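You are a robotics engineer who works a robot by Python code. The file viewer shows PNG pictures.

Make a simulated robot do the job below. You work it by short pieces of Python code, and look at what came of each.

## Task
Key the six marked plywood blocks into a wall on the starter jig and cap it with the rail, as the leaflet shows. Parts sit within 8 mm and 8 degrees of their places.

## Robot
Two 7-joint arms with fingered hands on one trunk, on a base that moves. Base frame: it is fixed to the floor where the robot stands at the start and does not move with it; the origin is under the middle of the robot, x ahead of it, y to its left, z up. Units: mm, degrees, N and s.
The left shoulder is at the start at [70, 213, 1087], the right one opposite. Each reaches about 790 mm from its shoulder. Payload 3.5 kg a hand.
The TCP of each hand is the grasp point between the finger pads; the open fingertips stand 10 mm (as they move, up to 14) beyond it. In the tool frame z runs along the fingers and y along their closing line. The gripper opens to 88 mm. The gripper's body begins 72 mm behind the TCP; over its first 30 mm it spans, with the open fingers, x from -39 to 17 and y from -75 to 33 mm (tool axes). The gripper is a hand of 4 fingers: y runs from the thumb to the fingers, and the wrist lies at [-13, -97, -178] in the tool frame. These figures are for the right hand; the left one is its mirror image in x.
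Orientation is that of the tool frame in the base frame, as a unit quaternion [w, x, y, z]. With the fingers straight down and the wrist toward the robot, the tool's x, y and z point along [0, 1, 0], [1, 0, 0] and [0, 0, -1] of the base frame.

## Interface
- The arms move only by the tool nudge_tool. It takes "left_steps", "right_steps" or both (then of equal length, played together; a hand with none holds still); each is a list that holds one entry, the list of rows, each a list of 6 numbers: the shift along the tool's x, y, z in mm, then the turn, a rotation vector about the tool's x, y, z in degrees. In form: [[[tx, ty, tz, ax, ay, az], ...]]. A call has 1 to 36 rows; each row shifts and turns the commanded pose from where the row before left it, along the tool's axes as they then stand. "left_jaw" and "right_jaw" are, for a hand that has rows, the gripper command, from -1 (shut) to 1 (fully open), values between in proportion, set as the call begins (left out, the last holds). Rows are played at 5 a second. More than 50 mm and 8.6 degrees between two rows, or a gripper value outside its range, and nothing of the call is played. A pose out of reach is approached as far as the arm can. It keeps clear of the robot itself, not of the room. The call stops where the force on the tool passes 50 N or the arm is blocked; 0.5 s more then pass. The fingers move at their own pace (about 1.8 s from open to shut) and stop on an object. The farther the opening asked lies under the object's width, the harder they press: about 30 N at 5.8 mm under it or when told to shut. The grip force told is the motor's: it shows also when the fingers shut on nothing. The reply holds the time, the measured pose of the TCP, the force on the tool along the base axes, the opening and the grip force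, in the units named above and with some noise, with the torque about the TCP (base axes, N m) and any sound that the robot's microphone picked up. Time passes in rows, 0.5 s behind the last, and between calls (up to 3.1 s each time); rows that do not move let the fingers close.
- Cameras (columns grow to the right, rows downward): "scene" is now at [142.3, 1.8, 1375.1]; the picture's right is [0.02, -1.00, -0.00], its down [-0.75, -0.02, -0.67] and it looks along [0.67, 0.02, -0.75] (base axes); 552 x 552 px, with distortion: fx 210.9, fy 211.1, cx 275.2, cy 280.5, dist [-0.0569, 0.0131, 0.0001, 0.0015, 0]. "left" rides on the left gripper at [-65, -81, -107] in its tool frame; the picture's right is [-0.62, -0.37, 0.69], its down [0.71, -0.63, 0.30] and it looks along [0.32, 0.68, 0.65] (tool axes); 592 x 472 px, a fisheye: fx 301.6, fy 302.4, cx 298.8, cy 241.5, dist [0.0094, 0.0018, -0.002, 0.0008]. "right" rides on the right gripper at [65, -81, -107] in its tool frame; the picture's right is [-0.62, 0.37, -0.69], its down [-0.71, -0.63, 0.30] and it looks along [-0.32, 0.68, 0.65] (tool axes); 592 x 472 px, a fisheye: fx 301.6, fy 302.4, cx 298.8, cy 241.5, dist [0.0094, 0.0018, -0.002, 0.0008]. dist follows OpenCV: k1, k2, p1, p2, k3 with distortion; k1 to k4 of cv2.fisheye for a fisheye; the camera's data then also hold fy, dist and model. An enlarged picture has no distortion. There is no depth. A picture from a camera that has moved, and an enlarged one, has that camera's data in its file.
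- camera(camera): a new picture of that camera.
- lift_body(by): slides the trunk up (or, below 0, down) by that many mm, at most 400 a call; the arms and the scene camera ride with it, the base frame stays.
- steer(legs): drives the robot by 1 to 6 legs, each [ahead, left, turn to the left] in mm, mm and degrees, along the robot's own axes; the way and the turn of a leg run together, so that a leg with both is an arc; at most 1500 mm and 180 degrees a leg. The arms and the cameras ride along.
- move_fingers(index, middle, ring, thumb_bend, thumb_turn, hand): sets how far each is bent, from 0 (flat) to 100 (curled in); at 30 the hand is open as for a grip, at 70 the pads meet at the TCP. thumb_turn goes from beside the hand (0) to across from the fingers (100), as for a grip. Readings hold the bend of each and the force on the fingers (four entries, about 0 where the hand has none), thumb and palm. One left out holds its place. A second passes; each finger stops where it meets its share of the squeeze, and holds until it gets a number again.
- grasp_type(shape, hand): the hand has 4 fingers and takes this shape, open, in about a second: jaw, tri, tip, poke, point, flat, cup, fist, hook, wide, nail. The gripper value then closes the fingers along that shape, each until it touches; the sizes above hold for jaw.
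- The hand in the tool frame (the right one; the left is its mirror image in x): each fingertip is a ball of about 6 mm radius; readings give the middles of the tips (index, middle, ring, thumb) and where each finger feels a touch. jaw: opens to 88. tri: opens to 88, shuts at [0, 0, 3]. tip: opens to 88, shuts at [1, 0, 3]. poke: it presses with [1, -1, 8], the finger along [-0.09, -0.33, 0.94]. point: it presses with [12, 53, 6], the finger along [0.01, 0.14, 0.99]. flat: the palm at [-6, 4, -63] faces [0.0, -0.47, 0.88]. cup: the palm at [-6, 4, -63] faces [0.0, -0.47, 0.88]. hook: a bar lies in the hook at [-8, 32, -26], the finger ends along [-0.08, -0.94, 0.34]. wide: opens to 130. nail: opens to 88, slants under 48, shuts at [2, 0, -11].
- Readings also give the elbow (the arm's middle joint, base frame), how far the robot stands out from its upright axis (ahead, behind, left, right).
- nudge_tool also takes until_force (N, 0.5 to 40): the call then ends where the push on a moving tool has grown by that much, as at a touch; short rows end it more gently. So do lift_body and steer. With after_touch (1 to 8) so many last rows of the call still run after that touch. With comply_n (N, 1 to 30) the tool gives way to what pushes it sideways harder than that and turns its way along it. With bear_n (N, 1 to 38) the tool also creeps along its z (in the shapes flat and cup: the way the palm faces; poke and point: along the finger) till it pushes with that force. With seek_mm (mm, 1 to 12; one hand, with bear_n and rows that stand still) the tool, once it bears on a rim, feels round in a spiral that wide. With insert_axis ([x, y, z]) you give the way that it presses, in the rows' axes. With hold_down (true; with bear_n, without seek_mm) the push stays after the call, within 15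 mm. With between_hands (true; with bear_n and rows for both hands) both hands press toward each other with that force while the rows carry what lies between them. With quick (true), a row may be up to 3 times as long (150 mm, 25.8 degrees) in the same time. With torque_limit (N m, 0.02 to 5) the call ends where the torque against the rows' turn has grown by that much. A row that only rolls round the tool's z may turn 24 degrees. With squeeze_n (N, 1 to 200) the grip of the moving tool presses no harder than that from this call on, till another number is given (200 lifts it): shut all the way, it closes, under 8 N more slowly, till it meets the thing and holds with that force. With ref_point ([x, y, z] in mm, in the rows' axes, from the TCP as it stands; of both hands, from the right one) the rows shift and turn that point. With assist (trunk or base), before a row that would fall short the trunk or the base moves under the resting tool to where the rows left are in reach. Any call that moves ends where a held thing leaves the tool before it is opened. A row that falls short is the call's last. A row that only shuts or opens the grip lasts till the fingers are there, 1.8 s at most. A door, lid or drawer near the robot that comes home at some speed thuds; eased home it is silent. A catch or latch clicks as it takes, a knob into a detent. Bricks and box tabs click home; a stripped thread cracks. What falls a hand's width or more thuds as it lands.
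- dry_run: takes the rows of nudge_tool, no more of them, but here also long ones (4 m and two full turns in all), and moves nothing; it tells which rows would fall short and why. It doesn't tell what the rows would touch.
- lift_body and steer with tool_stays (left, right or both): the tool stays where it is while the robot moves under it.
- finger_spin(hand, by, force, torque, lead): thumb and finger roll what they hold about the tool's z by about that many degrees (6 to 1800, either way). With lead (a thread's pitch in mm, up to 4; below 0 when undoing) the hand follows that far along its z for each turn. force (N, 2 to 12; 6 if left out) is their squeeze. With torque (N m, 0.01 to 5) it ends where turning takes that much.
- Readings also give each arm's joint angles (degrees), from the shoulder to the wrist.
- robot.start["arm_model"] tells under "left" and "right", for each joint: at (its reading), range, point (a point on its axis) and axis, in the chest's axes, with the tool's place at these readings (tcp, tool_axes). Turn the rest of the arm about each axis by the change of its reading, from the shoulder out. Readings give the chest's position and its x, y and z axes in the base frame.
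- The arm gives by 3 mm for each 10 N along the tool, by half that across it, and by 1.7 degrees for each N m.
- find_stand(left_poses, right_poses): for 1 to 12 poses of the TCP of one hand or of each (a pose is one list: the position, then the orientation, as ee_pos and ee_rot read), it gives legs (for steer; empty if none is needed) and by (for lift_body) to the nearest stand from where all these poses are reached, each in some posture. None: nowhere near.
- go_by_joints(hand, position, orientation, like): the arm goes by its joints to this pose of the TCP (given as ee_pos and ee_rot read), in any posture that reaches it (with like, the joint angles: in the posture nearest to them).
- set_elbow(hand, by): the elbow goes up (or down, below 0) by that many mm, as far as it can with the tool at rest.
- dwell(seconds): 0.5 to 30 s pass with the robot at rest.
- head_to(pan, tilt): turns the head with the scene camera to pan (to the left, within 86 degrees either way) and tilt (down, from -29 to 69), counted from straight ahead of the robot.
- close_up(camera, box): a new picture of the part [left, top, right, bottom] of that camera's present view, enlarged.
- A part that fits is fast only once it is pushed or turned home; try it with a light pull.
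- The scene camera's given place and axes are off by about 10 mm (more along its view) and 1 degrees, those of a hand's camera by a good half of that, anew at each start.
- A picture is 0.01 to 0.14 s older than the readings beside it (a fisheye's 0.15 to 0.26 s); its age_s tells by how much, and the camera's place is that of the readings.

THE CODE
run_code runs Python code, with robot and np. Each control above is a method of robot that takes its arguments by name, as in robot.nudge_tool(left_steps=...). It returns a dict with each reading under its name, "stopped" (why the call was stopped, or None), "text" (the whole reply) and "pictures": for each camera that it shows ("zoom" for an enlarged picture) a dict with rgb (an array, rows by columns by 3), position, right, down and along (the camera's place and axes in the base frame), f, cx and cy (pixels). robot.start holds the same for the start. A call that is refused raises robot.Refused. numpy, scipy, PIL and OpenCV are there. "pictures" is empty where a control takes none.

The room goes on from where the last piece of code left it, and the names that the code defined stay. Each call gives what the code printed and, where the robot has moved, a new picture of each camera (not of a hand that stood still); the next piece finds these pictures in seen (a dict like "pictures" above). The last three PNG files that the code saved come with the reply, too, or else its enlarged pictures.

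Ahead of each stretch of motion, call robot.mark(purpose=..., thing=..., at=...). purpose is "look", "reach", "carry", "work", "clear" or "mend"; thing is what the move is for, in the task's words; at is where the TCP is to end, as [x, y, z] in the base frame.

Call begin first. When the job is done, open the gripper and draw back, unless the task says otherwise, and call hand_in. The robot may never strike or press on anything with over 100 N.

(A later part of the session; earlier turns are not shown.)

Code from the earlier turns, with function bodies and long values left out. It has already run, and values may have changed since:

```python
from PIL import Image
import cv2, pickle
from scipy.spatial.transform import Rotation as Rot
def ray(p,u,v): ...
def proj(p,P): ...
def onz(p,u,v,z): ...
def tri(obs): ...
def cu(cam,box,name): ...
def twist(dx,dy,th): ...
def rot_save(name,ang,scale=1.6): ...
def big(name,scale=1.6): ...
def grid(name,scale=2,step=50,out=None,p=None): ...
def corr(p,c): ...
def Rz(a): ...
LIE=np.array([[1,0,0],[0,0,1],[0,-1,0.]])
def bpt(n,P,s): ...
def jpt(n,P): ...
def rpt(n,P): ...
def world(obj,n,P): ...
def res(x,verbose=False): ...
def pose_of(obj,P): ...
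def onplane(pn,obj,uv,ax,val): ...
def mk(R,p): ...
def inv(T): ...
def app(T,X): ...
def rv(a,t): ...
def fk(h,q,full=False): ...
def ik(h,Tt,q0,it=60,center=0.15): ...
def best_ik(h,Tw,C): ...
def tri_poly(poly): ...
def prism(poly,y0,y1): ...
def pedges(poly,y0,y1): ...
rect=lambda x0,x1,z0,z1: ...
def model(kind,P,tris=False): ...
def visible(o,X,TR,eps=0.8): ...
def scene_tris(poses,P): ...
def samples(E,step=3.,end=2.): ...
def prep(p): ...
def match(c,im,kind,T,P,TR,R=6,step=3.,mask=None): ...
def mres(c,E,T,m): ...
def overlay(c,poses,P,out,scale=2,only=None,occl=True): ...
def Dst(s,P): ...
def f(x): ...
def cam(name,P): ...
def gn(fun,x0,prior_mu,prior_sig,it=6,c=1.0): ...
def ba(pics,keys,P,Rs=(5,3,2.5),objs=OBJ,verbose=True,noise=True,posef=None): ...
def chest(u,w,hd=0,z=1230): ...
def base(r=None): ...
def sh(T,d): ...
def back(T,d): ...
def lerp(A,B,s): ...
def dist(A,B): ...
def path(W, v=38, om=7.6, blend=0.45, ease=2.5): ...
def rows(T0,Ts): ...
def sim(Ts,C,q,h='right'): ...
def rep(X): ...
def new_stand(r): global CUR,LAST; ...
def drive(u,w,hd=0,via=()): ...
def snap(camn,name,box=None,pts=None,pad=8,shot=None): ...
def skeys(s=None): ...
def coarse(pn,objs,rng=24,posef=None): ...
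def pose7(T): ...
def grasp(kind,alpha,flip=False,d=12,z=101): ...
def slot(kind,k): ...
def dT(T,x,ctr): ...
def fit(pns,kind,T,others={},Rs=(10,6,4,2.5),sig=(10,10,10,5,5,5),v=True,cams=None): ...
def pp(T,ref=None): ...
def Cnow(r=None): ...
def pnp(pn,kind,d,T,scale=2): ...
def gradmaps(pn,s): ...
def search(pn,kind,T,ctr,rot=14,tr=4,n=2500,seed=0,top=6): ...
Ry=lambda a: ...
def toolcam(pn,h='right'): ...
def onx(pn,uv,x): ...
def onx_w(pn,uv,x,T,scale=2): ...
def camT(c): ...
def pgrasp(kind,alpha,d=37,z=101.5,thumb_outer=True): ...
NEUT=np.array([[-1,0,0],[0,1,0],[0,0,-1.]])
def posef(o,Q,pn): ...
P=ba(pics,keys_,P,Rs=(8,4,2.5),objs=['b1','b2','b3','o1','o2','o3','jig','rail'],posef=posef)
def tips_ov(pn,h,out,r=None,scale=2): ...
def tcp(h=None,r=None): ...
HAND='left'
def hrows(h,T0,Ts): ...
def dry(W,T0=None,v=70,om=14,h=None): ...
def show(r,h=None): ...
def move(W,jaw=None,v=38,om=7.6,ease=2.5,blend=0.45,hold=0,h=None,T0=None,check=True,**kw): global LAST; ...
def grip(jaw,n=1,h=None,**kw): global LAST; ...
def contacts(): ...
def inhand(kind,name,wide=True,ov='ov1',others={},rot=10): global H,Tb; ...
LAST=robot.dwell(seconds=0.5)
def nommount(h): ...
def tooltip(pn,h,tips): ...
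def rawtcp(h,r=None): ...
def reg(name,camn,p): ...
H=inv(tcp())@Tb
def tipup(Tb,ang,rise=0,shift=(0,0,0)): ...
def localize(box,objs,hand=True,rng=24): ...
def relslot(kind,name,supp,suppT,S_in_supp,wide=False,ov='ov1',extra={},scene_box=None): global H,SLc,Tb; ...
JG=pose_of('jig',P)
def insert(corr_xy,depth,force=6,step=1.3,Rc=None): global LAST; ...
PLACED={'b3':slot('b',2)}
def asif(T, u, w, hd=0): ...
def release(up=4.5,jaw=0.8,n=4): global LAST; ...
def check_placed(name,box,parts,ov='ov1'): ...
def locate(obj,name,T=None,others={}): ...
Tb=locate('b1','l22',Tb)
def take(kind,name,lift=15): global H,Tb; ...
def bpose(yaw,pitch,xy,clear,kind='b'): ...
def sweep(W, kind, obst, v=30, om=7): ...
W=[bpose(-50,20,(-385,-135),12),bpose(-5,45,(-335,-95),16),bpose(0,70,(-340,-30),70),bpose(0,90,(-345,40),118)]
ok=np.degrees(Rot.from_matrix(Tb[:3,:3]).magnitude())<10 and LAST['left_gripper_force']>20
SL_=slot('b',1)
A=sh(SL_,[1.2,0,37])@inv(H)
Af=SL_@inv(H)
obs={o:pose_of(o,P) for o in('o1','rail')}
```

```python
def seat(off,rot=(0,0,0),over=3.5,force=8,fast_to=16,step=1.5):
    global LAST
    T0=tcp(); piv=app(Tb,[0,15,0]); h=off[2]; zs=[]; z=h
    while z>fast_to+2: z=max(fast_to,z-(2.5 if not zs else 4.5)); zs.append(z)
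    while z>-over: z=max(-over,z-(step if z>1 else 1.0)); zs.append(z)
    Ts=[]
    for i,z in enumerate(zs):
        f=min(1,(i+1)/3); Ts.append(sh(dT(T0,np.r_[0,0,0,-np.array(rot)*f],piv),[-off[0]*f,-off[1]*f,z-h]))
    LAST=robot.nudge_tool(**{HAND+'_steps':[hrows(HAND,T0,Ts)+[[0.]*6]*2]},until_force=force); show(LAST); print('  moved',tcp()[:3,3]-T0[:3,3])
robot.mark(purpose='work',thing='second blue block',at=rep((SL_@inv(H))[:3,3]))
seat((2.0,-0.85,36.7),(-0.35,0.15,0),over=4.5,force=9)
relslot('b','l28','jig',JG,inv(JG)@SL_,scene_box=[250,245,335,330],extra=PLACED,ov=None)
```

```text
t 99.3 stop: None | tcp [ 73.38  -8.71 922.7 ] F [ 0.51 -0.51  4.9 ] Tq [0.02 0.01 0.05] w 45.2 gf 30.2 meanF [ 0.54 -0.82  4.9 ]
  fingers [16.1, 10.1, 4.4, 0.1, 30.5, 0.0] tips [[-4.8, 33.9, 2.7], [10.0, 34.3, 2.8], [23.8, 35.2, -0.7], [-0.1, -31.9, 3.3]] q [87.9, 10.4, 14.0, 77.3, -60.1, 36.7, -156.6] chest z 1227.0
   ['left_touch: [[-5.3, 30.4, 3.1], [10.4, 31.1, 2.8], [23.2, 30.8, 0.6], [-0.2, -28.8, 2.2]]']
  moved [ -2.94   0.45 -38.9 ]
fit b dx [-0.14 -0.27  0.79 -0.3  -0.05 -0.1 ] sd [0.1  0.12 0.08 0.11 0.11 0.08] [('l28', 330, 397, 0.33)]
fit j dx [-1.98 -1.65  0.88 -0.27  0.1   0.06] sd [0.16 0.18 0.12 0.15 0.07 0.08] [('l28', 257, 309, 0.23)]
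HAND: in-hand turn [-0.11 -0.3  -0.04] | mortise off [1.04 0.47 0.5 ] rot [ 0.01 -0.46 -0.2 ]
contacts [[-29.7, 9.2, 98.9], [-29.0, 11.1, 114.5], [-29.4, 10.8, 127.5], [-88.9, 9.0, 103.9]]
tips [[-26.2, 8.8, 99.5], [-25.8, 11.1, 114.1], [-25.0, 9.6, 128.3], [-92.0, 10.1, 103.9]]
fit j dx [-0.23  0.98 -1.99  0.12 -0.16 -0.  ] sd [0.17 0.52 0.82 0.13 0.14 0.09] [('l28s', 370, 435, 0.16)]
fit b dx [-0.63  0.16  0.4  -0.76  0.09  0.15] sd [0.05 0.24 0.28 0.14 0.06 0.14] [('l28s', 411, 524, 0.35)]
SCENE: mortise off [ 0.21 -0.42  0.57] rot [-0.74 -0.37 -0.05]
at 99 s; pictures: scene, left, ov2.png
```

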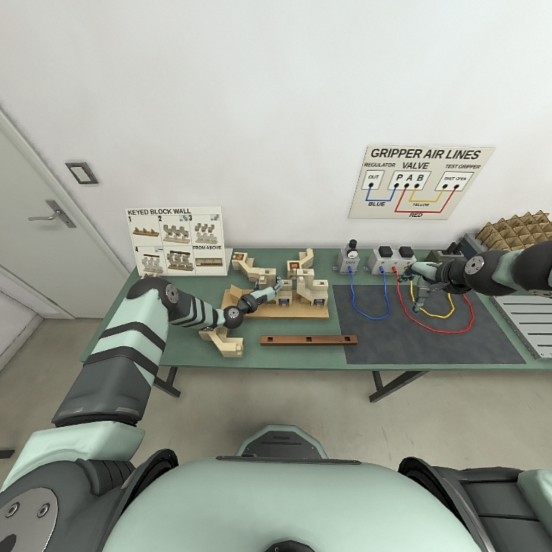

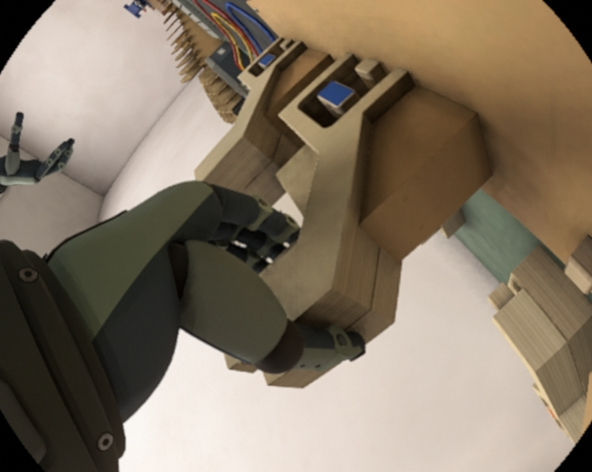

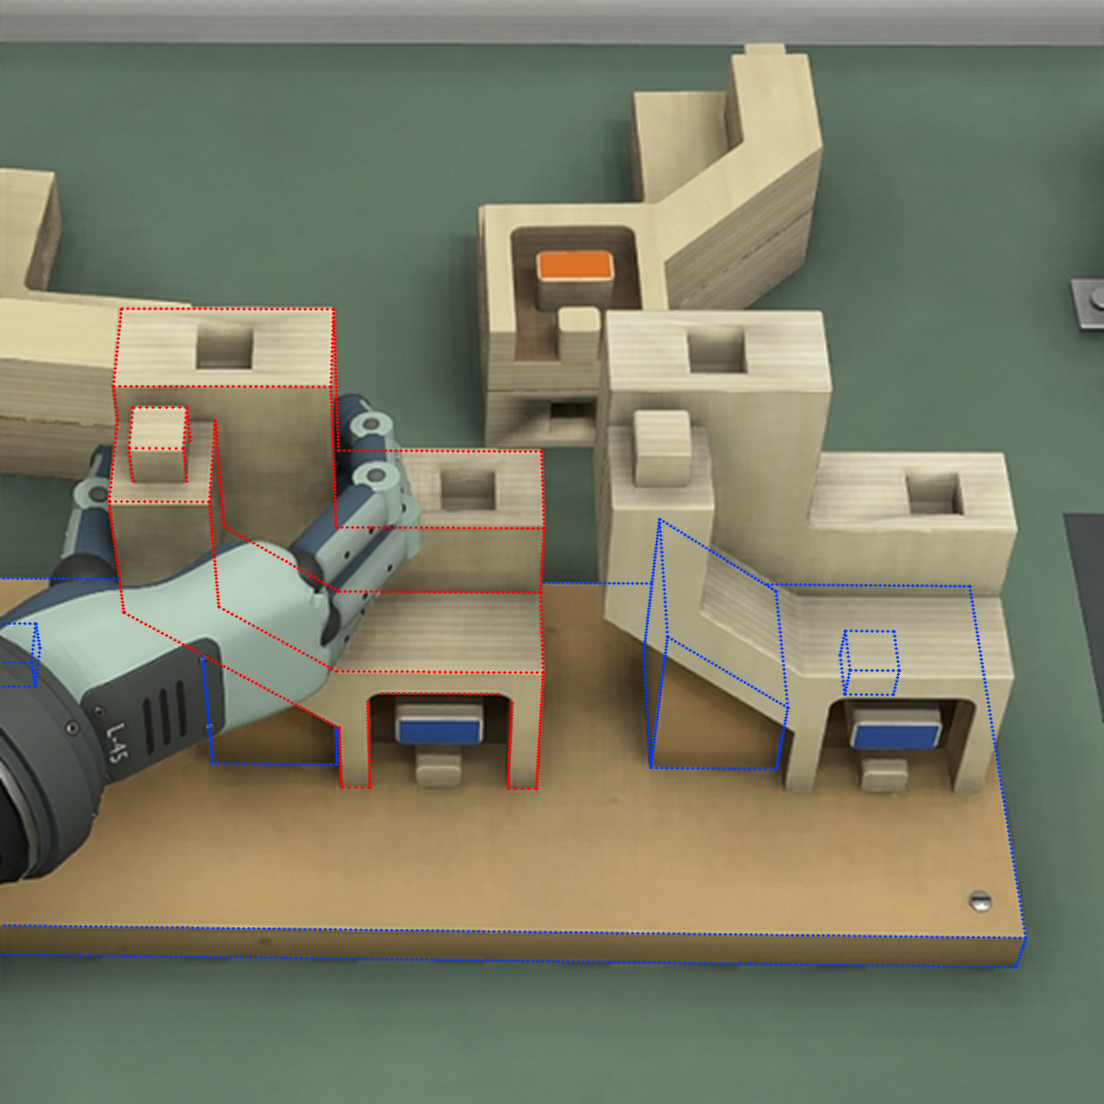

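```python
from scipy.spatial import cKDTree
_KD={}
def kdof(o,T):
    k=(o[0],T.round(1).tobytes())
    if k not in _KD:
        TR=app(T,model(o[0],P,True)); rng=np.random.default_rng(0); a=np.linalg.norm(np.cross(TR[:,1]-TR[:,0],TR[:,2]-TR[:,0]),axis=1); i=rng.choice(len(TR),30000,p=a/a.sum()); w=rng.dirichlet([1,1,1],30000)
        _KD[k]=cKDTree((TR[i]*w[:,:,None]).sum(1))
    return _KD[k]
def hand_spheres(h,half=46):
    s=-1 if h=='left' else 1
    F=[[s*x,y,z,6.5] for x in(5,-9,-23) for y,z in((half,3),(half+1,-11),(max(half-3,38),-29),(36,-45))]+[[0,-half,2,7],[0,-half-2,-17,8],[0,-44,-41,11]]
    Bd=[[-s*13,-97,-178,48],[-s*13,-60,-128,45],[-s*10,-25,-90,28],[-s*10,12,-75,22],[-s*10,-5,-82,24]]
    return np.array(F),np.array([[s*65,-92,-117,28.]]),np.array(Bd)
def sweep(W,kind,obst,T0=None,half=None,h=None):
    h=h or HAND; T0=tcp(h) if T0 is None else T0; Ts=path([T0]+W,v=10,om=3); out={}
    if kind: E=model(kind,P); I,S=samples(E,6.,0.1); Xo=E[I,0]*(1-S[:,None])+E[I,1]*S[:,None]
    SP=hand_spheres(h,half or (34 if kind else 46))
    for o,T in obst.items():
        kd=kdof(o,T); m=[999]*4
        for Tt in Ts:
            if kind: m[0]=min(m[0],kd.query(app(Tt@H,Xo))[0].min())
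            for i,sp in enumerate(SP): m[i+1]=min(m[i+1],(kd.query(app(Tt,sp[:,:3]))[0]-sp[:,3]).min())
        out[o]=[int(x) for x in np.round(m)]
    return 'part,fingers,camera,body: '+str(out)
PLACED['b1']=slot('b',1)
G=pgrasp('b',17,d=37,z=105); Tg=pose_of('b2',P)@G; print(Tg[:3,3])
q=np.array(LAST['left_joint angles']); T0=tcp(); V1=sh(back(T0,110),[0,0,60])
for u,w in [(-160,-600),(-160,-550),(-90,-600),(-90,-550),(-30,-560)]:
    Tt=asif(back(Tg,220),u,w); Te=asif(Tg,u,w); Tm=mk(NEUT,(V1[:3,3]+Tt[:3,3])/2+[0,0,60])
    qq,wo=sim(path([T0,V1,Tm,Tt]),Cnow(),q,'left'); q2,wo2=sim(path([Tt,Te]),Cnow(),qq,'left')
    print(u,w,Tt[:3,3],q2.round(),wo,wo2,dry([V1,Tm,Tt,Te])[:100])
print(sweep([V1,Tm,Tt],None,{**PLACED,'o1':pose_of('o1',P),'jig':JG}))
```

```text
[-385.24  -12.23  822.25]
-160 -600 [ -95.62 -116.42 1032.64] [ 89.  -9.  16.  55.  58. -12.  80.] [1.1 2.  0. ] [ 0.   0.  13.7] 19 rows: every row is in reach
-160 -550 [ -95.61 -166.42 1032.64] [95. -7. 20. 75. 59. -4. 91.] [3.3 2.  0. ] [ 0.   0.  16.3] 19 rows: every row is in reach
-90 -600 [-165.62 -116.43 1032.64] [92. -0. 16. 61. 53. -7. 77.] [1.2 2.1 0. ] [ 0.   0.  19.7] 19 rows: every row is in reach
-90 -550 [-165.61 -166.43 1032.64] [97.  2. 17. 79. 53.  2. 86.] [3.8 2.1 0. ] [ 0.   0.  20.6] 19 rows: every row is in reach
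-30 -560 [-225.61 -156.44 1032.64] [97. 10. 15. 76. 50.  4. 78.] [3.8 2.1 0. ] [ 0.   0.  20.8] 19 rows: every row is in reach
part,fingers,camera,body: {'b3': [999, 54, 194, 82], 'b1': [999, 7, 88, 20], 'o1': [999, 149, 35, 62], 'jig': [999, 48, 46, 59]}
at 99 s; pictures: scene
```

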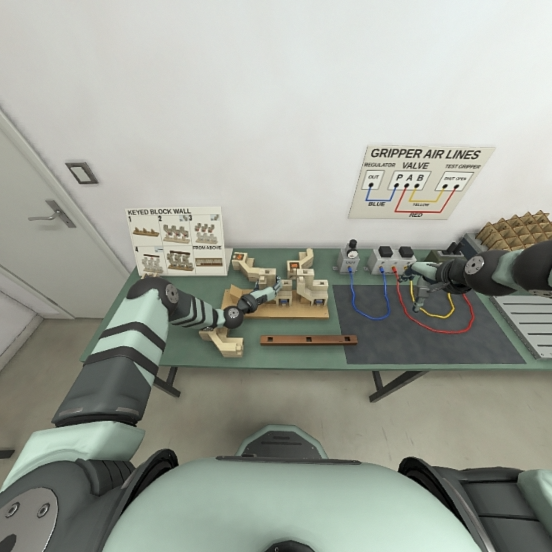

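```python
robot.mark(purpose='clear',thing='second blue block',at=rep(V1[:3,3]))
release()
if LAST['left_grip_width']>72 and max(LAST['left_finger forces'])<1.5:
    T0=tcp(); V1=sh(back(T0,115),[0,0,60]); Tt=asif(back(Tg,220),-100,-590); Tm=mk(NEUT,(V1[:3,3]+Tt[:3,3])/2+[0,0,50])
    r=move([V1,Tm,Tt],v=30,om=8.2,blend=0.4)
    if r:
        check_placed('k2',[250,245,335,330],['b1','b3'],ov=None)
        robot.mark(purpose='reach',thing='third blue block',at=rep(Tg[:3,3]))
        drive(-100,-590)
```

```text
t 100.6 stop: None | tcp [ 73.62  -7.85 924.5 ] F [0.53 0.41 0.  ] Tq [-0.01  0.03 -0.02] w 80.6 gf 0.0 meanF [0.25 0.02 0.04]
  fingers [0.0, 0.0, 0.0, 0.0, 0.1, 0.0] tips [[-4.8, 48.9, 2.8], [9.7, 48.6, 3.2], [22.6, 49.8, 0.6], [0.4, -45.5, 1.9]] q [88.5, 10.5, 13.9, 77.9, -60.0, 36.7, -156.6] chest z 1226.1
NOT MOVED left hand would fall short: row 5 (row 5: joint 5, 7 at its end (1 is at the shoulder); short by 19.0 mm and 4.0 degrees; another posture of the arm reaches the last pose; with assist the robot looks for a place from which the rows are in reach)
at 101 s; pictures: scene, left
```

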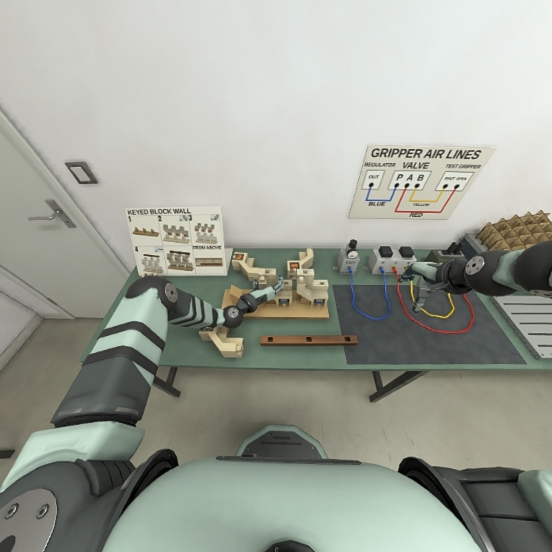

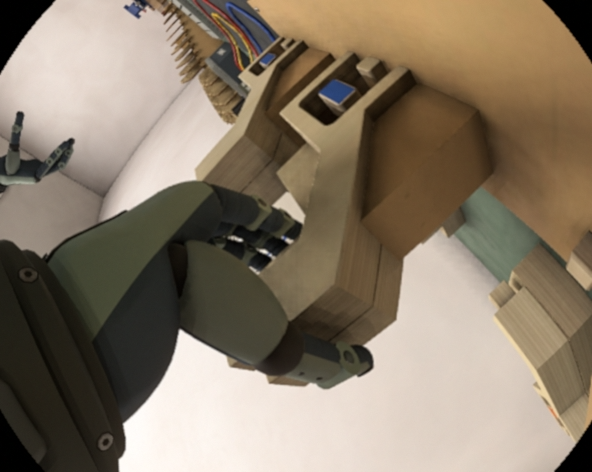

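```python
def pitchdown(T,a): return mk(Rot.from_euler('x',-a,degrees=True).as_matrix()@T[:3,:3],T[:3,3])
T0=tcp(); V1=pitchdown(sh(back(T0,100),[0,0,62]),22); Tt=asif(back(Tg,220),-100,-590); Tm=mk(NEUT,(V1[:3,3]+Tt[:3,3])/2+[0,0,50])
print(sweep([V1,Tm,Tt],None,{**PLACED,'o1':pose_of('o1',P)}))
r=move([V1,Tm,Tt],v=30,om=8.2,blend=0.4)
if r:
    check_placed('k2',[250,245,335,330],['b1','b3'],ov=None)
    robot.mark(purpose='reach',thing='third blue block',at=rep(Tg[:3,3]))
    drive(-100,-590)
```

```text
part,fingers,camera,body: {'b3': [999, 53, 193, 81], 'b1': [999, 6, 87, 19], 'o1': [999, 152, 44, 67]}
t 106.9 stop: None | tcp [-156.3  -126.91 1031.5 ] F [-0.49 -0.09  0.2 ] Tq [ 0.01 -0.03  0.04] w 79.0 gf 0.0 meanF 
  fingers [0.0, 0.0, 0.0, 0.1, 0.1, 0.1] tips [[-4.6, 45.6, 3.0], [9.8, 46.1, 2.8], [23.2, 45.5, 0.6], [-0.1, -47.0, 1.8]] q [131.5, 11.6, 29.2, 105.7, 69.4, -7.1, 81.5] chest z 1226.5
  rows 29 err to goal [-0.68 -0.48 -1.14] 0.2
fit b dx [-0.1  -0.67  1.68 -0.28 -0.24  0.17] sd [0.05 0.47 0.59 0.14 0.07 0.12] [('k2', 506, 524, 0.45)]
b1 d [ 0.25 -0.99  1.81] rot [-0.28 -0.24  0.17]
fit b dx [-0.4  -0.49  1.14 -0.3  -0.13  0.25] sd [0.11 0.49 0.64 0.13 0.06 0.1 ] [('k2', 475, 530, 0.43)]
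b3 d [-0.22 -0.78  1.2 ] rot [-0.3  -0.13  0.25]
[[49.9, 228.1, 0.0]] -> [-100.25 -590.07] hd -0.09223999385997672
t 109.1 stop: None | tcp [-390.63  -77.25 1030.3 ] F [ 0.03 -0.71  0.1 ] Tq [-0.03 -0.03 -0.01] w 79.0 gf 0.1 meanF 
  fingers [0.0, 0.1, 0.1, 0.0, 0.0, 0.1] tips [[-4.6, 45.6, 3.0], [9.8, 46.1, 2.8], [23.2, 45.5, 0.6], [-0.1, -47.0, 1.8]] q [131.5, 11.6, 29.1, 105.7, 69.3, -7.0, 81.4] chest z 1227.3
at 109 s; pictures: scene, right, left, 287_zoom.png
```

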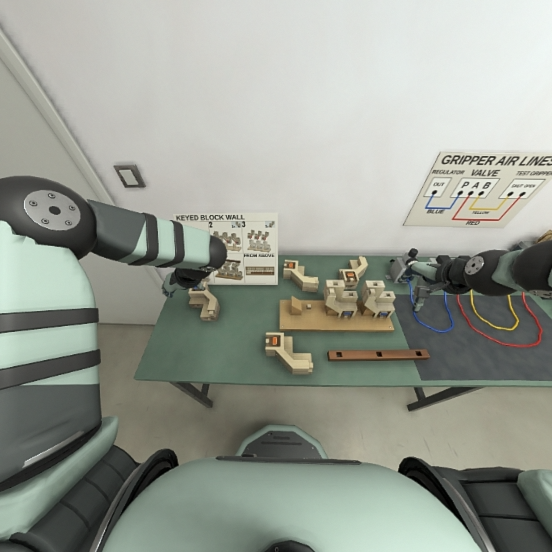

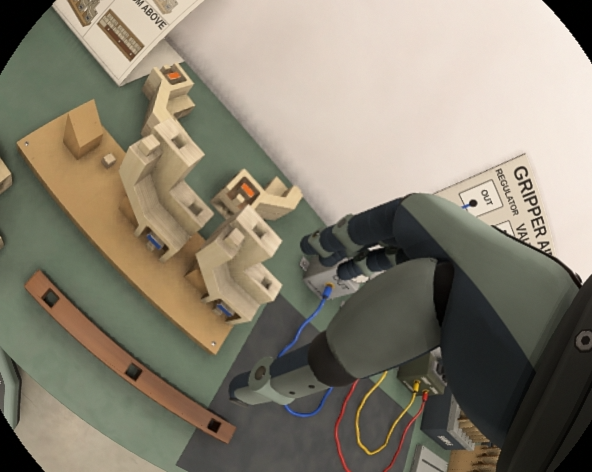

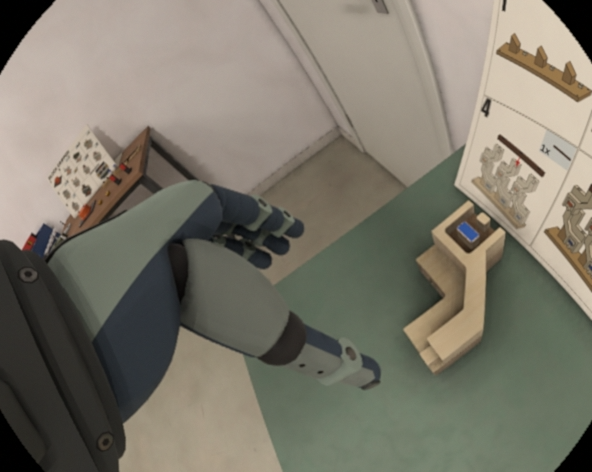

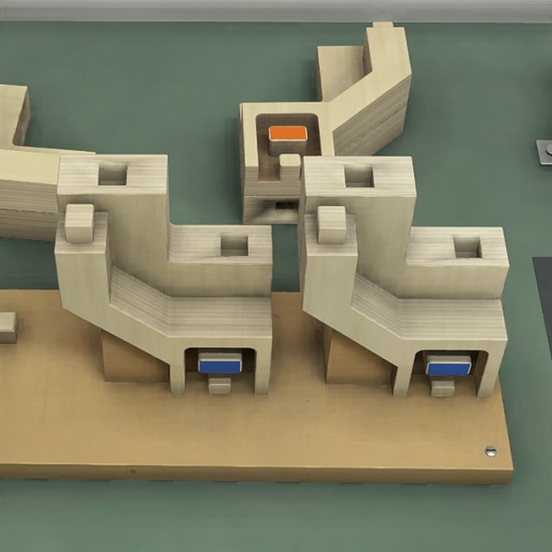

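```python
localize([180,255,400,385],['jig','b2','o1','o2'])
Tb=locate('b2','l29'); Tg=Tb@G
r=move([back(Tg,130),back(Tg,55)],v=30,hold=1)
Tb=locate('b2','l30',Tb); Tg=Tb@G; g=(inv(tcp())@Tg)[:3,3]; print('goal in tool',g)
if r and np.abs(g[:2]).max()<5 and take('b','l31'):
    robot.mark(purpose='carry',thing='third blue block',at=rep((slot('b',0)@inv(H))[:3,3]))
    T0=tcp(); move([sh(T0,[4,-8,20])],v=7,hold=1); inhand('b','l32',rot=5)
    print([ (n,app(Tb,bpt(n,P,1)).round(1)) for n in('T0','T1','T6')])
```

```text
coarse 2.0 0.0 0
cL8 ['jig 0.19(637)', 'b2 0.16(303)', 'o1 0.13(274)', 'o2 0.09(282)']
hL8 ['b2 0.18(180)']
[0.97, -4.99, -0.15] [-100.05 -589.72]
fit b dx [-0.02 -0.05  0.14 -0.09  0.28 -0.12] sd [0.16 0.11 0.46 0.21 0.19 0.08] [('l29', 472, 492, 0.17)]
b2 d [0.13 0.03 0.2 ] rot [-0.09  0.28 -0.12]
t 111.0 stop: None | tcp [-385.03  -31.05  875.4 ] F [-0.19  0.47 -0.7 ] Tq [0.   0.03 0.01] w 79.0 gf 0.0 meanF 
  fingers [0.0, 0.0, 0.0, 0.1, 0.0, 0.0] tips [[-4.6, 45.6, 3.0], [9.8, 46.1, 2.8], [23.2, 45.5, 0.6], [-0.1, -47.0, 1.8]] q [103.9, 4.3, 23.0, 80.2, 60.0, -0.6, 80.9] chest z 1227.1
  rows 9 err to goal [-0.29 -2.71  0.47] 0.4
fit b dx [ 2.15 -0.46 -3.25  0.1  -0.03 -0.01] sd [0.16 0.08 0.24 0.12 0.12 0.08] [('l30', 426, 526, 0.2)]
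b2 d [ 2.17 -0.45 -3.11] rot [ 0.1  -0.03 -0.01]
goal in tool [-1.13 -2.13 59.23]
t 113.0 stop: None | tcp [-381.24   -8.75  816.9 ] F [1.12 0.01 1.2 ] Tq [-0.   -0.03  0.  ] w 77.6 gf 0.1 meanF 
  fingers [0.1, 0.0, 0.0, 0.0, 0.0, 0.0] tips [[-4.6, 45.6, 3.0], [9.8, 46.1, 2.8], [23.2, 45.5, 0.6], [-0.5, -46.2, 2.3]] q [91.2, -0.4, 19.9, 62.3, 57.3, -3.3, 78.1] chest z 1227.1
  rows 7 err to goal [ 1.97  4.05 -2.14] 0.46
CHECK
at 113 s; pictures: scene, left, 290_zoom.png
```

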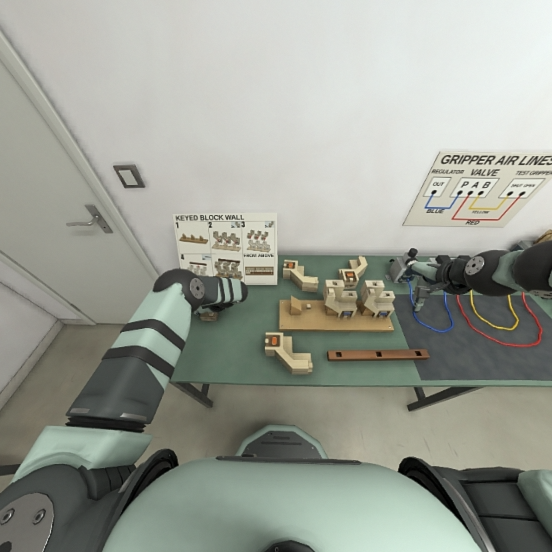

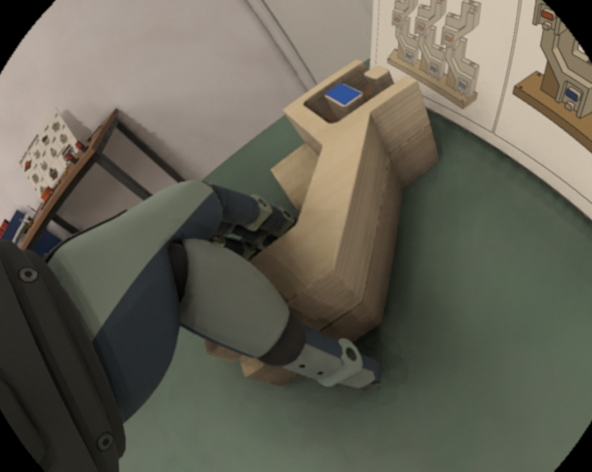

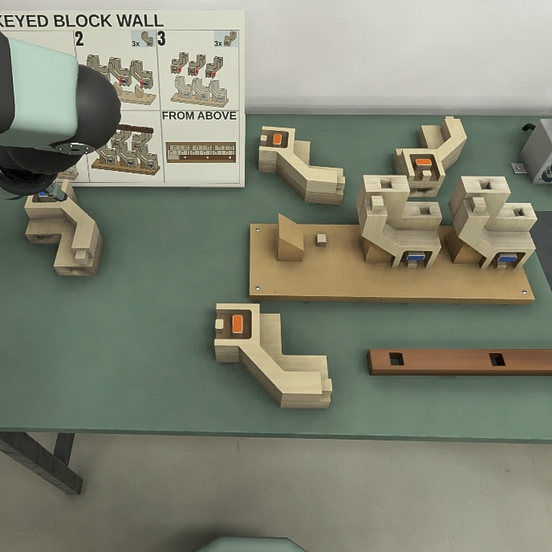

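```python
Tb=locate('b2','l31',Tb); H=inv(tcp())@Tb; contacts(); print(inv(H)); print('goal in tool',(inv(tcp())@Tb@G)[:3,3])
overlay(cam('l31',P),{'b':Tb},P,'ov1')
```

```text
fit b dx [-0.56  1.6   4.15 -0.04 -0.18  0.14] sd [0.11 0.07 0.13 0.1  0.09 0.09] [('l31', 379, 472, 0.21)]
b2 d [-0.76  1.5   3.98] rot [-0.04 -0.18  0.14]
tips [[-16.8, 15.1, 97.6], [-16.4, 19.2, 111.4], [-17.0, 21.0, 124.8], [-108.7, 16.3, 101.3]]
[[ -0.     1.     0.01 -62.48]
 [  0.3   -0.01   0.96  13.91]
 [  0.96   0.    -0.3  102.66]
 [  0.     0.     0.     1.  ]]
goal in tool [ 0.34  2.57 -6.75]
at 113 s; pictures: ov1.png
```

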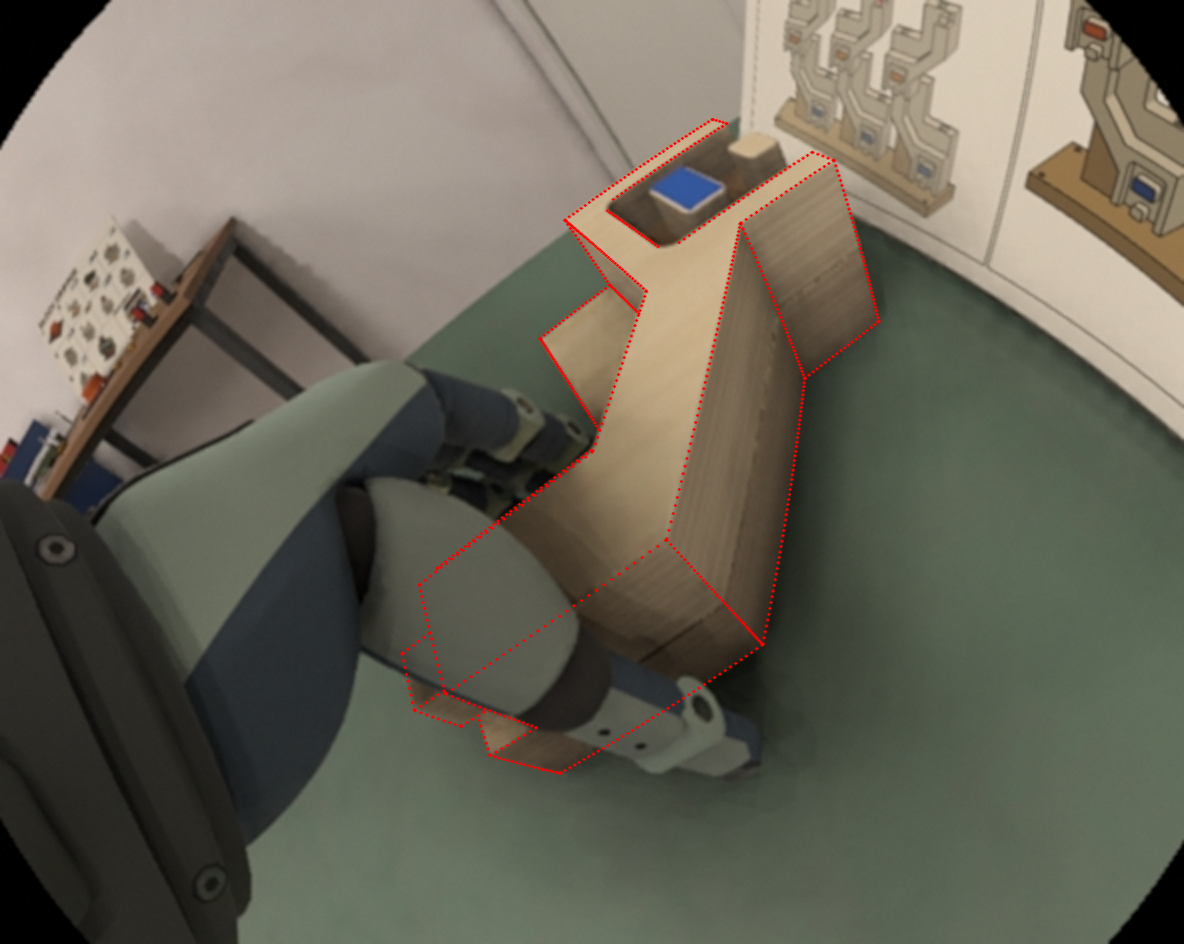

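```python
T0=tcp(); LAST=robot.nudge_tool(left_steps=[[[0.3,1.8,-4.2,0,0,0]]]); show(LAST)
grip(-1,n=4); H=inv(tcp())@Tb; inhand('b','l32',wide=False,ov=None)
f=LAST['left_finger forces']
if f[4]>20 and min(f[:2])>3:
    robot.mark(purpose='carry',thing='third blue block',at=rep((slot('b',0)@inv(H))[:3,3]))
    T0=tcp(); move([sh(T0,[4,-8,20])],v=7,hold=1); inhand('b','l33',rot=5)
    print([ (n,app(Tb,bpt(n,P,1)).round(1)) for n in('T0','T1','T6')]); print(inv(H))
```

```text
t 114.2 stop: None | tcp [-384.15  -10.01  822.1 ] F [-0.21  0.57  0.5 ] Tq [ 0.05 -0.    0.06] w 77.6 gf 0.0 meanF 
  fingers [0.0, 0.0, 0.0, 0.0, 1.1, 0.0] tips [[-4.6, 45.6, 3.0], [9.8, 46.1, 2.8], [23.2, 45.5, 0.6], [-0.5, -46.2, 2.3]] q [92.2, 0.3, 20.1, 63.9, 57.3, -2.7, 78.3] chest z 1227.1
   ['left_touch: [-, -, -, [-0.6, -29.0, -40.9]]']
t 116.1 stop: None | tcp [-383.23  -10.04  822.8 ] F [0.84 1.48 2.1 ] Tq [ 0.05  0.43 -0.02] w 66.8 gf 30.2 meanF [ 0.85 -0.1   1.26]
  fingers [17.2, 9.1, 5.2, 0.1, 34.1, 0.0] tips [[-4.6, 36.3, 2.7], [8.7, 36.0, 3.0], [22.8, 37.0, -0.1], [-0.1, -31.3, 5.1]] q [92.0, -0.1, 19.9, 63.6, 57.8, -2.7, 78.3] chest z 1226.4
   ['left_touch: [[-5.6, 33.0, 3.4], [8.8, 33.1, 3.0], [23.0, 33.1, 0.2], [-1.9, -26.7, -39.8]]']
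fit b dx [-1.18  0.08  1.84  0.07 -0.29 -0.87] sd [0.13 0.07 0.14 0.1  0.09 0.09] [('l32', 395, 472, 0.2)]
in-hand turn [ 0.54 -0.09  0.74] | block p [-446.07   93.02  832.6 ] rot [  -0.38  126.95 -126.84]
contacts [[-28.7, 10.6, 97.9], [-28.7, 14.5, 111.8], [-28.9, 16.1, 126.1], [-89.7, -27.9, 113.2]]
tips [[-25.4, 10.2, 99.1], [-25.8, 14.4, 111.7], [-25.0, 15.6, 126.1], [-92.9, 15.6, 101.5]]
t 117.6 stop: None | tcp [-378.69  -21.6   841.1 ] F [ 0.61  0.52 -2.9 ] Tq [-0.09 -0.11  0.02] w 66.1 gf 29.9 meanF 
  fingers [16.3, 8.5, 4.7, 0.0, 30.7, 0.0] tips [[-3.9, 34.6, 3.0], [9.9, 36.4, 3.2], [22.4, 35.6, 0.1], [1.4, -32.0, 3.5]] q [96.9, 1.4, 21.9, 71.3, 59.1, -1.5, 80.4] chest z 1226.8
   ['left_touch: [[-4.5, 32.6, 3.1], [9.7, 31.9, 3.6], [23.0, 33.2, 0.1], [0.7, -29.0, 4.1]]']
  rows 6 err to goal [ 0.54 -3.55 -1.7 ] 1.03
fit b dx [-0.09 -0.02 -0.07  0.16 -0.19 -0.14] sd [0.12 0.07 0.14 0.1  0.09 0.09] [('l33', 396, 472, 0.24)]
in-hand turn [1.32 2.09 1.06] | block p [-438.14   82.28  844.  ] rot [   3.4   124.05 -129.08]
contacts [[-28.0, 9.4, 98.8], [-29.0, 14.6, 112.0], [-28.2, 15.6, 125.8], [-89.5, 14.7, 100.8]]
tips [[-26.0, 9.4, 99.5], [-24.5, 14.1, 112.5], [-25.8, 15.3, 125.3], [-92.6, 14.5, 101.5]]
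[('T0', array([-407.2,   80.7,  815.7])), ('T1', array([-466.8,   81.5,  813.4])), ('T6', array([-349.8,  -69.6,  824. ]))]
[[ -0.03   1.     0.05 -60.79]
 [  0.33  -0.04   0.94   9.33]
 [  0.94   0.04  -0.33 102.72]
 [  0.     0.     0.     1.  ]]
at 118 s; pictures: scene, left, ov1.png
```

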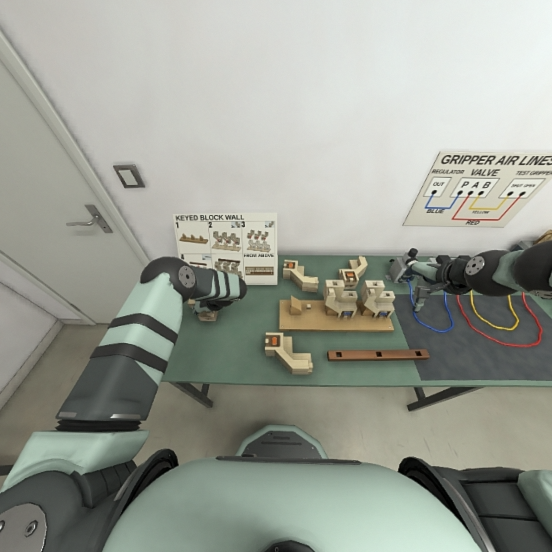

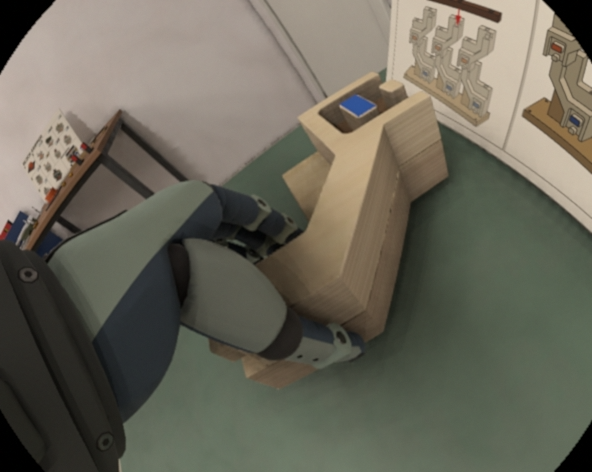

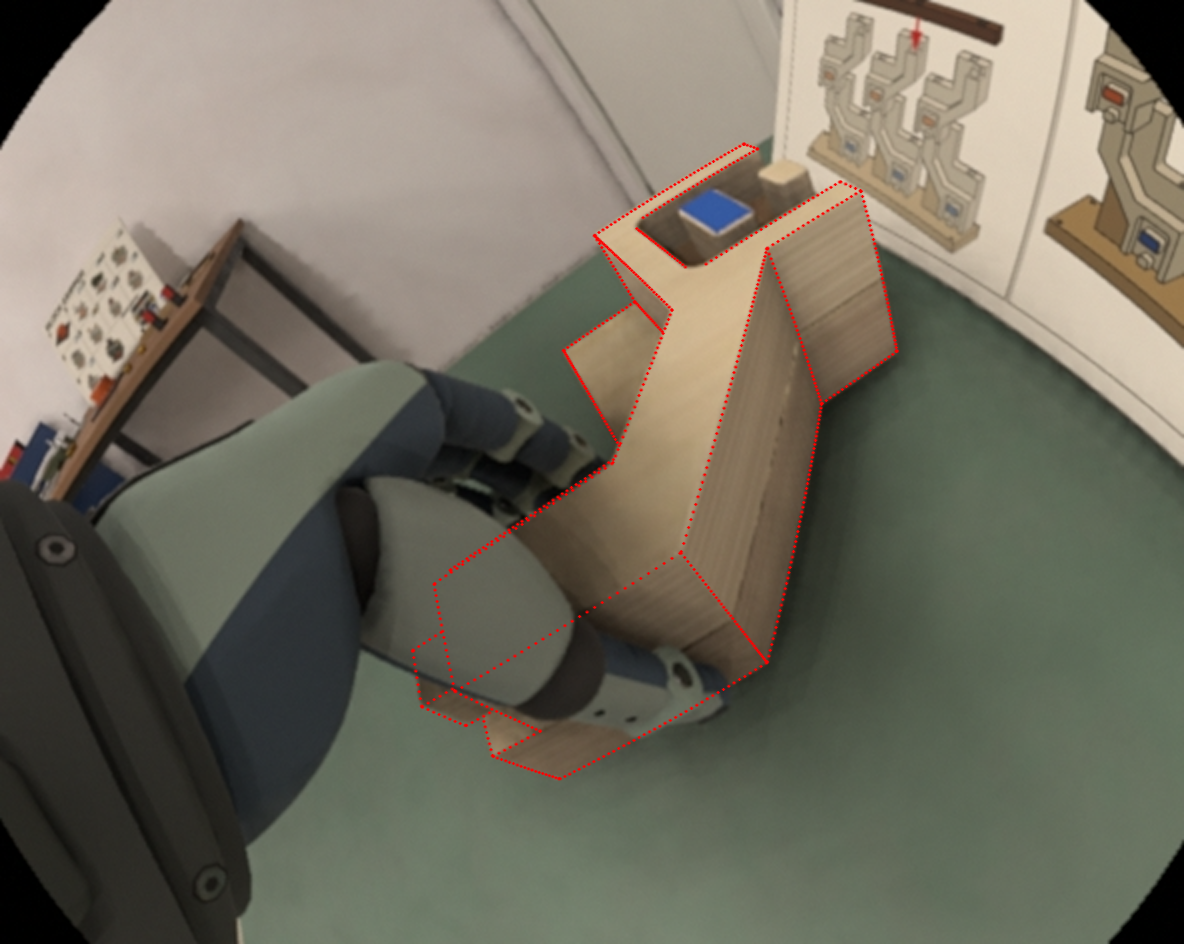

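```python
W=[bpose(135,8,(-365,-60),16),bpose(85,14,(-345,-85),16),bpose(35,28,(-320,-90),18),bpose(0,55,(-280,-60),40),bpose(0,90,(-205,20),118)]
print(dry(W,v=40,om=12)); print(sweep(W,'b',{**{o:pose_of(o,P) for o in('o1','o2')},'jig':JG}))
X=np.concatenate([app(T@H,model('b',P).reshape(-1,3)) for T in path([tcp()]+W)]); print('leaflet gap',(124+(X[:,2]-800)*0.6-X[:,1]).min(),'lowest',X[:,2].min())
print(len(path([tcp()]+W,v=28,om=7.8)))
```

```text
20 rows: every row is in reach
part,fingers,camera,body: {'o1': [24, 127, 131, 149], 'o2': [125, 219, 242, 280], 'jig': [56, 157, 190, 192]}
leaflet gap 46.12772352110731 lowest 813.9380655489856
31
at 118 s; pictures: scene
```

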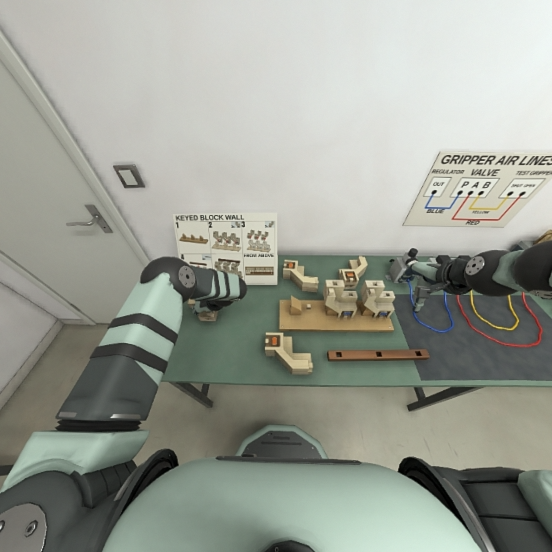

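```python
r=move(W,v=26,om=7.2,hold=1)
inhand('b','l34',rot=5,ov=None)
ok=r and np.degrees(Rot.from_matrix(Tb[:3,:3]).magnitude())<10 and LAST['left_gripper_force']>20
print(app(Tb,model('b',P).reshape(-1,3)).min(0))
if ok:
    r=drive(20,-635); inhand('b','l35',rot=4)
```

```text
t 124.9 stop: None | tcp [-206.75   22.22 1020.6 ] F [-0.22 -0.45 -3.1 ] Tq [-0.    0.06  0.  ] w 67.2 gf 30.0 meanF 
  fingers [16.6, 7.7, 5.1, 0.0, 30.4, 0.0] tips [[-6.8, 34.2, 3.5], [8.6, 35.5, 3.7], [22.8, 35.4, 0.9], [-0.4, -32.8, 4.9]] q [114.4, -1.0, -15.5, 98.2, -72.0, 38.3, -132.2] chest z 1226.8
   ['left_touch: [[-6.4, 31.3, 3.2], [9.1, 30.8, 4.4], [22.2, 32.3, 0.9], [0.5, -28.7, 4.7]]']
  rows 35 err to goal [-1.75  2.22 -0.45] 0.16
fit b dx [-0.04  0.02 -0.02  0.02 -0.09 -0.07] sd [0.09 0.12 0.08 0.12 0.1  0.09] [('l34', 351, 447, 0.21)]
in-hand turn [ 1.62 -1.53 -0.18] | block p [-147.51   12.06  915.63] rot [-1.51  0.58  1.52]
contacts [[-28.5, 7.8, 99.1], [-29.2, 13.8, 113.4], [-28.3, 14.3, 127.0], [-88.3, 15.6, 102.3]]
tips [[-25.5, 7.8, 98.7], [-24.6, 12.6, 113.4], [-25.3, 14.3, 127.7], [-92.3, 15.8, 101.2]]
[-237.11  -18.16  914.54]
[[-44.8, -120.2, 0.0]] -> [  18.57 -635.34] hd 0.07649387423664677
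t 126.8 stop: None | tcp [ -87.24  -20.58 1021.  ] F [-0.27  0.36 -3.8 ] Tq [-0.01  0.09  0.01] w 67.2 gf 29.4 meanF 
  fingers [16.6, 7.8, 5.0, 0.0, 30.3, 0.1] tips [[-6.8, 34.2, 3.5], [8.6, 35.5, 3.7], [22.8, 35.4, 0.9], [-0.4, -32.8, 4.9]] q [114.4, -1.0, -15.5, 98.1, -71.9, 38.3, -132.1] chest z 1226.8
   ['left_touch: [[-5.6, 30.6, 3.7], [9.5, 31.2, 4.4], [24.0, 32.1, 1.9], [-0.7, -29.2, 4.8]]']
fit b dx [-0.16 -0.25  0.09 -0.03  0.   -0.2 ] sd [0.09 0.13 0.08 0.12 0.1  0.09] [('l35', 353, 447, 0.24)]
in-hand turn [-0.04 -0.09 -0.1 ] | block p [-27.79 -30.91 916.06] rot [-1.61  0.48  1.5 ]
contacts [[-29.2, 8.6, 99.7], [-28.8, 13.8, 113.9], [-28.5, 15.8, 128.5], [-88.8, 15.3, 101.3]]
tips [[-25.6, 7.8, 98.8], [-24.6, 12.6, 113.4], [-25.2, 14.2, 127.8], [-92.3, 15.8, 101.3]]
at 127 s; pictures: scene, right, left, ov1.png
```

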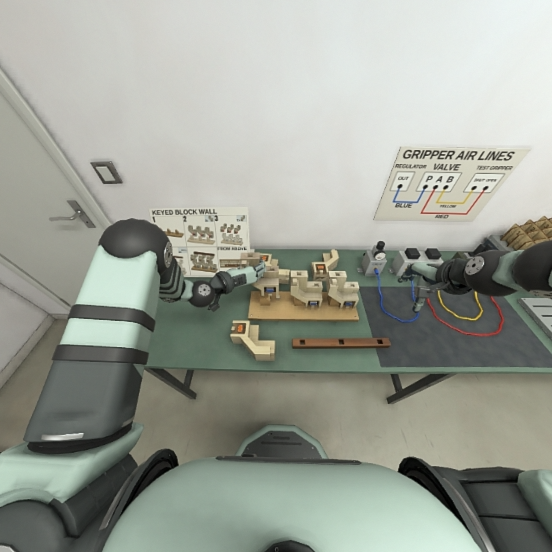

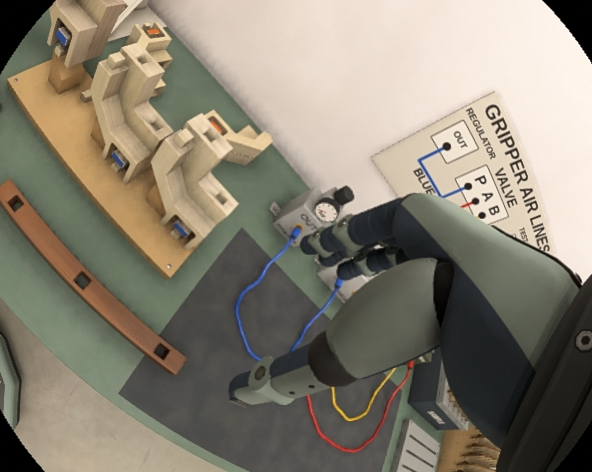

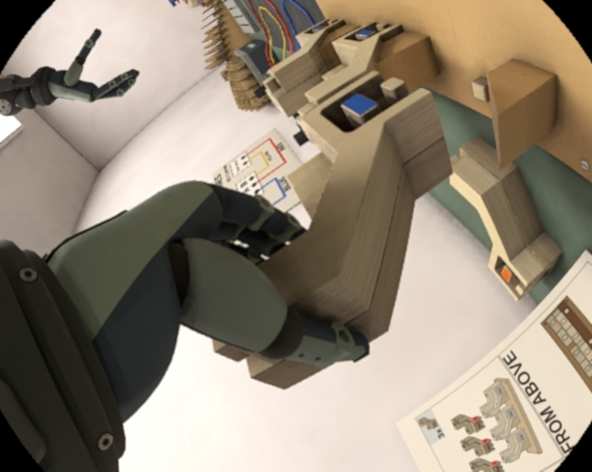

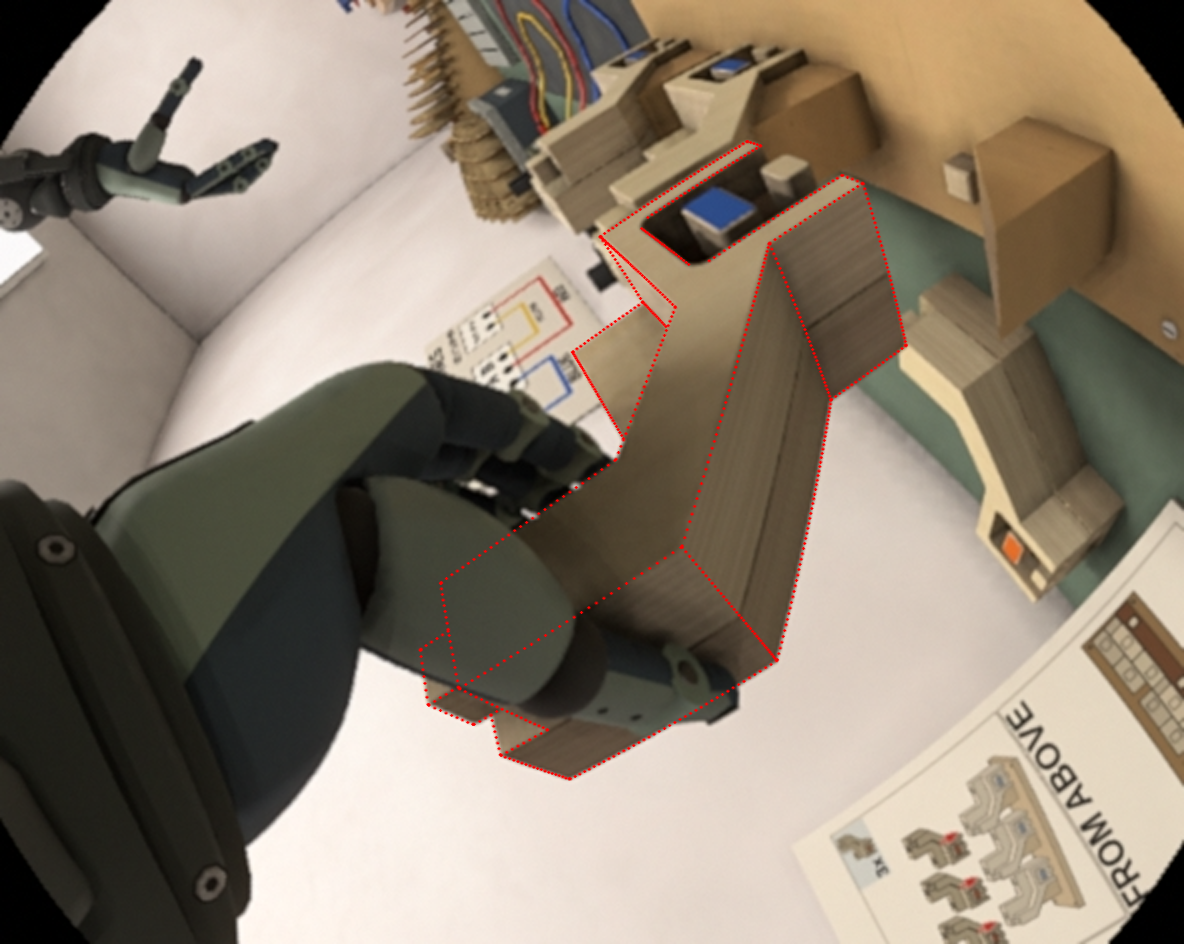

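```python
import inspect
snap('scene','s_full'); Image.fromarray(cv2.resize(cam('s_full',P)['rgb'],None,fx=2,fy=2,interpolation=cv2.INTER_CUBIC)).save('full.png')
```

```text
at 127 s; pictures: full.png
```

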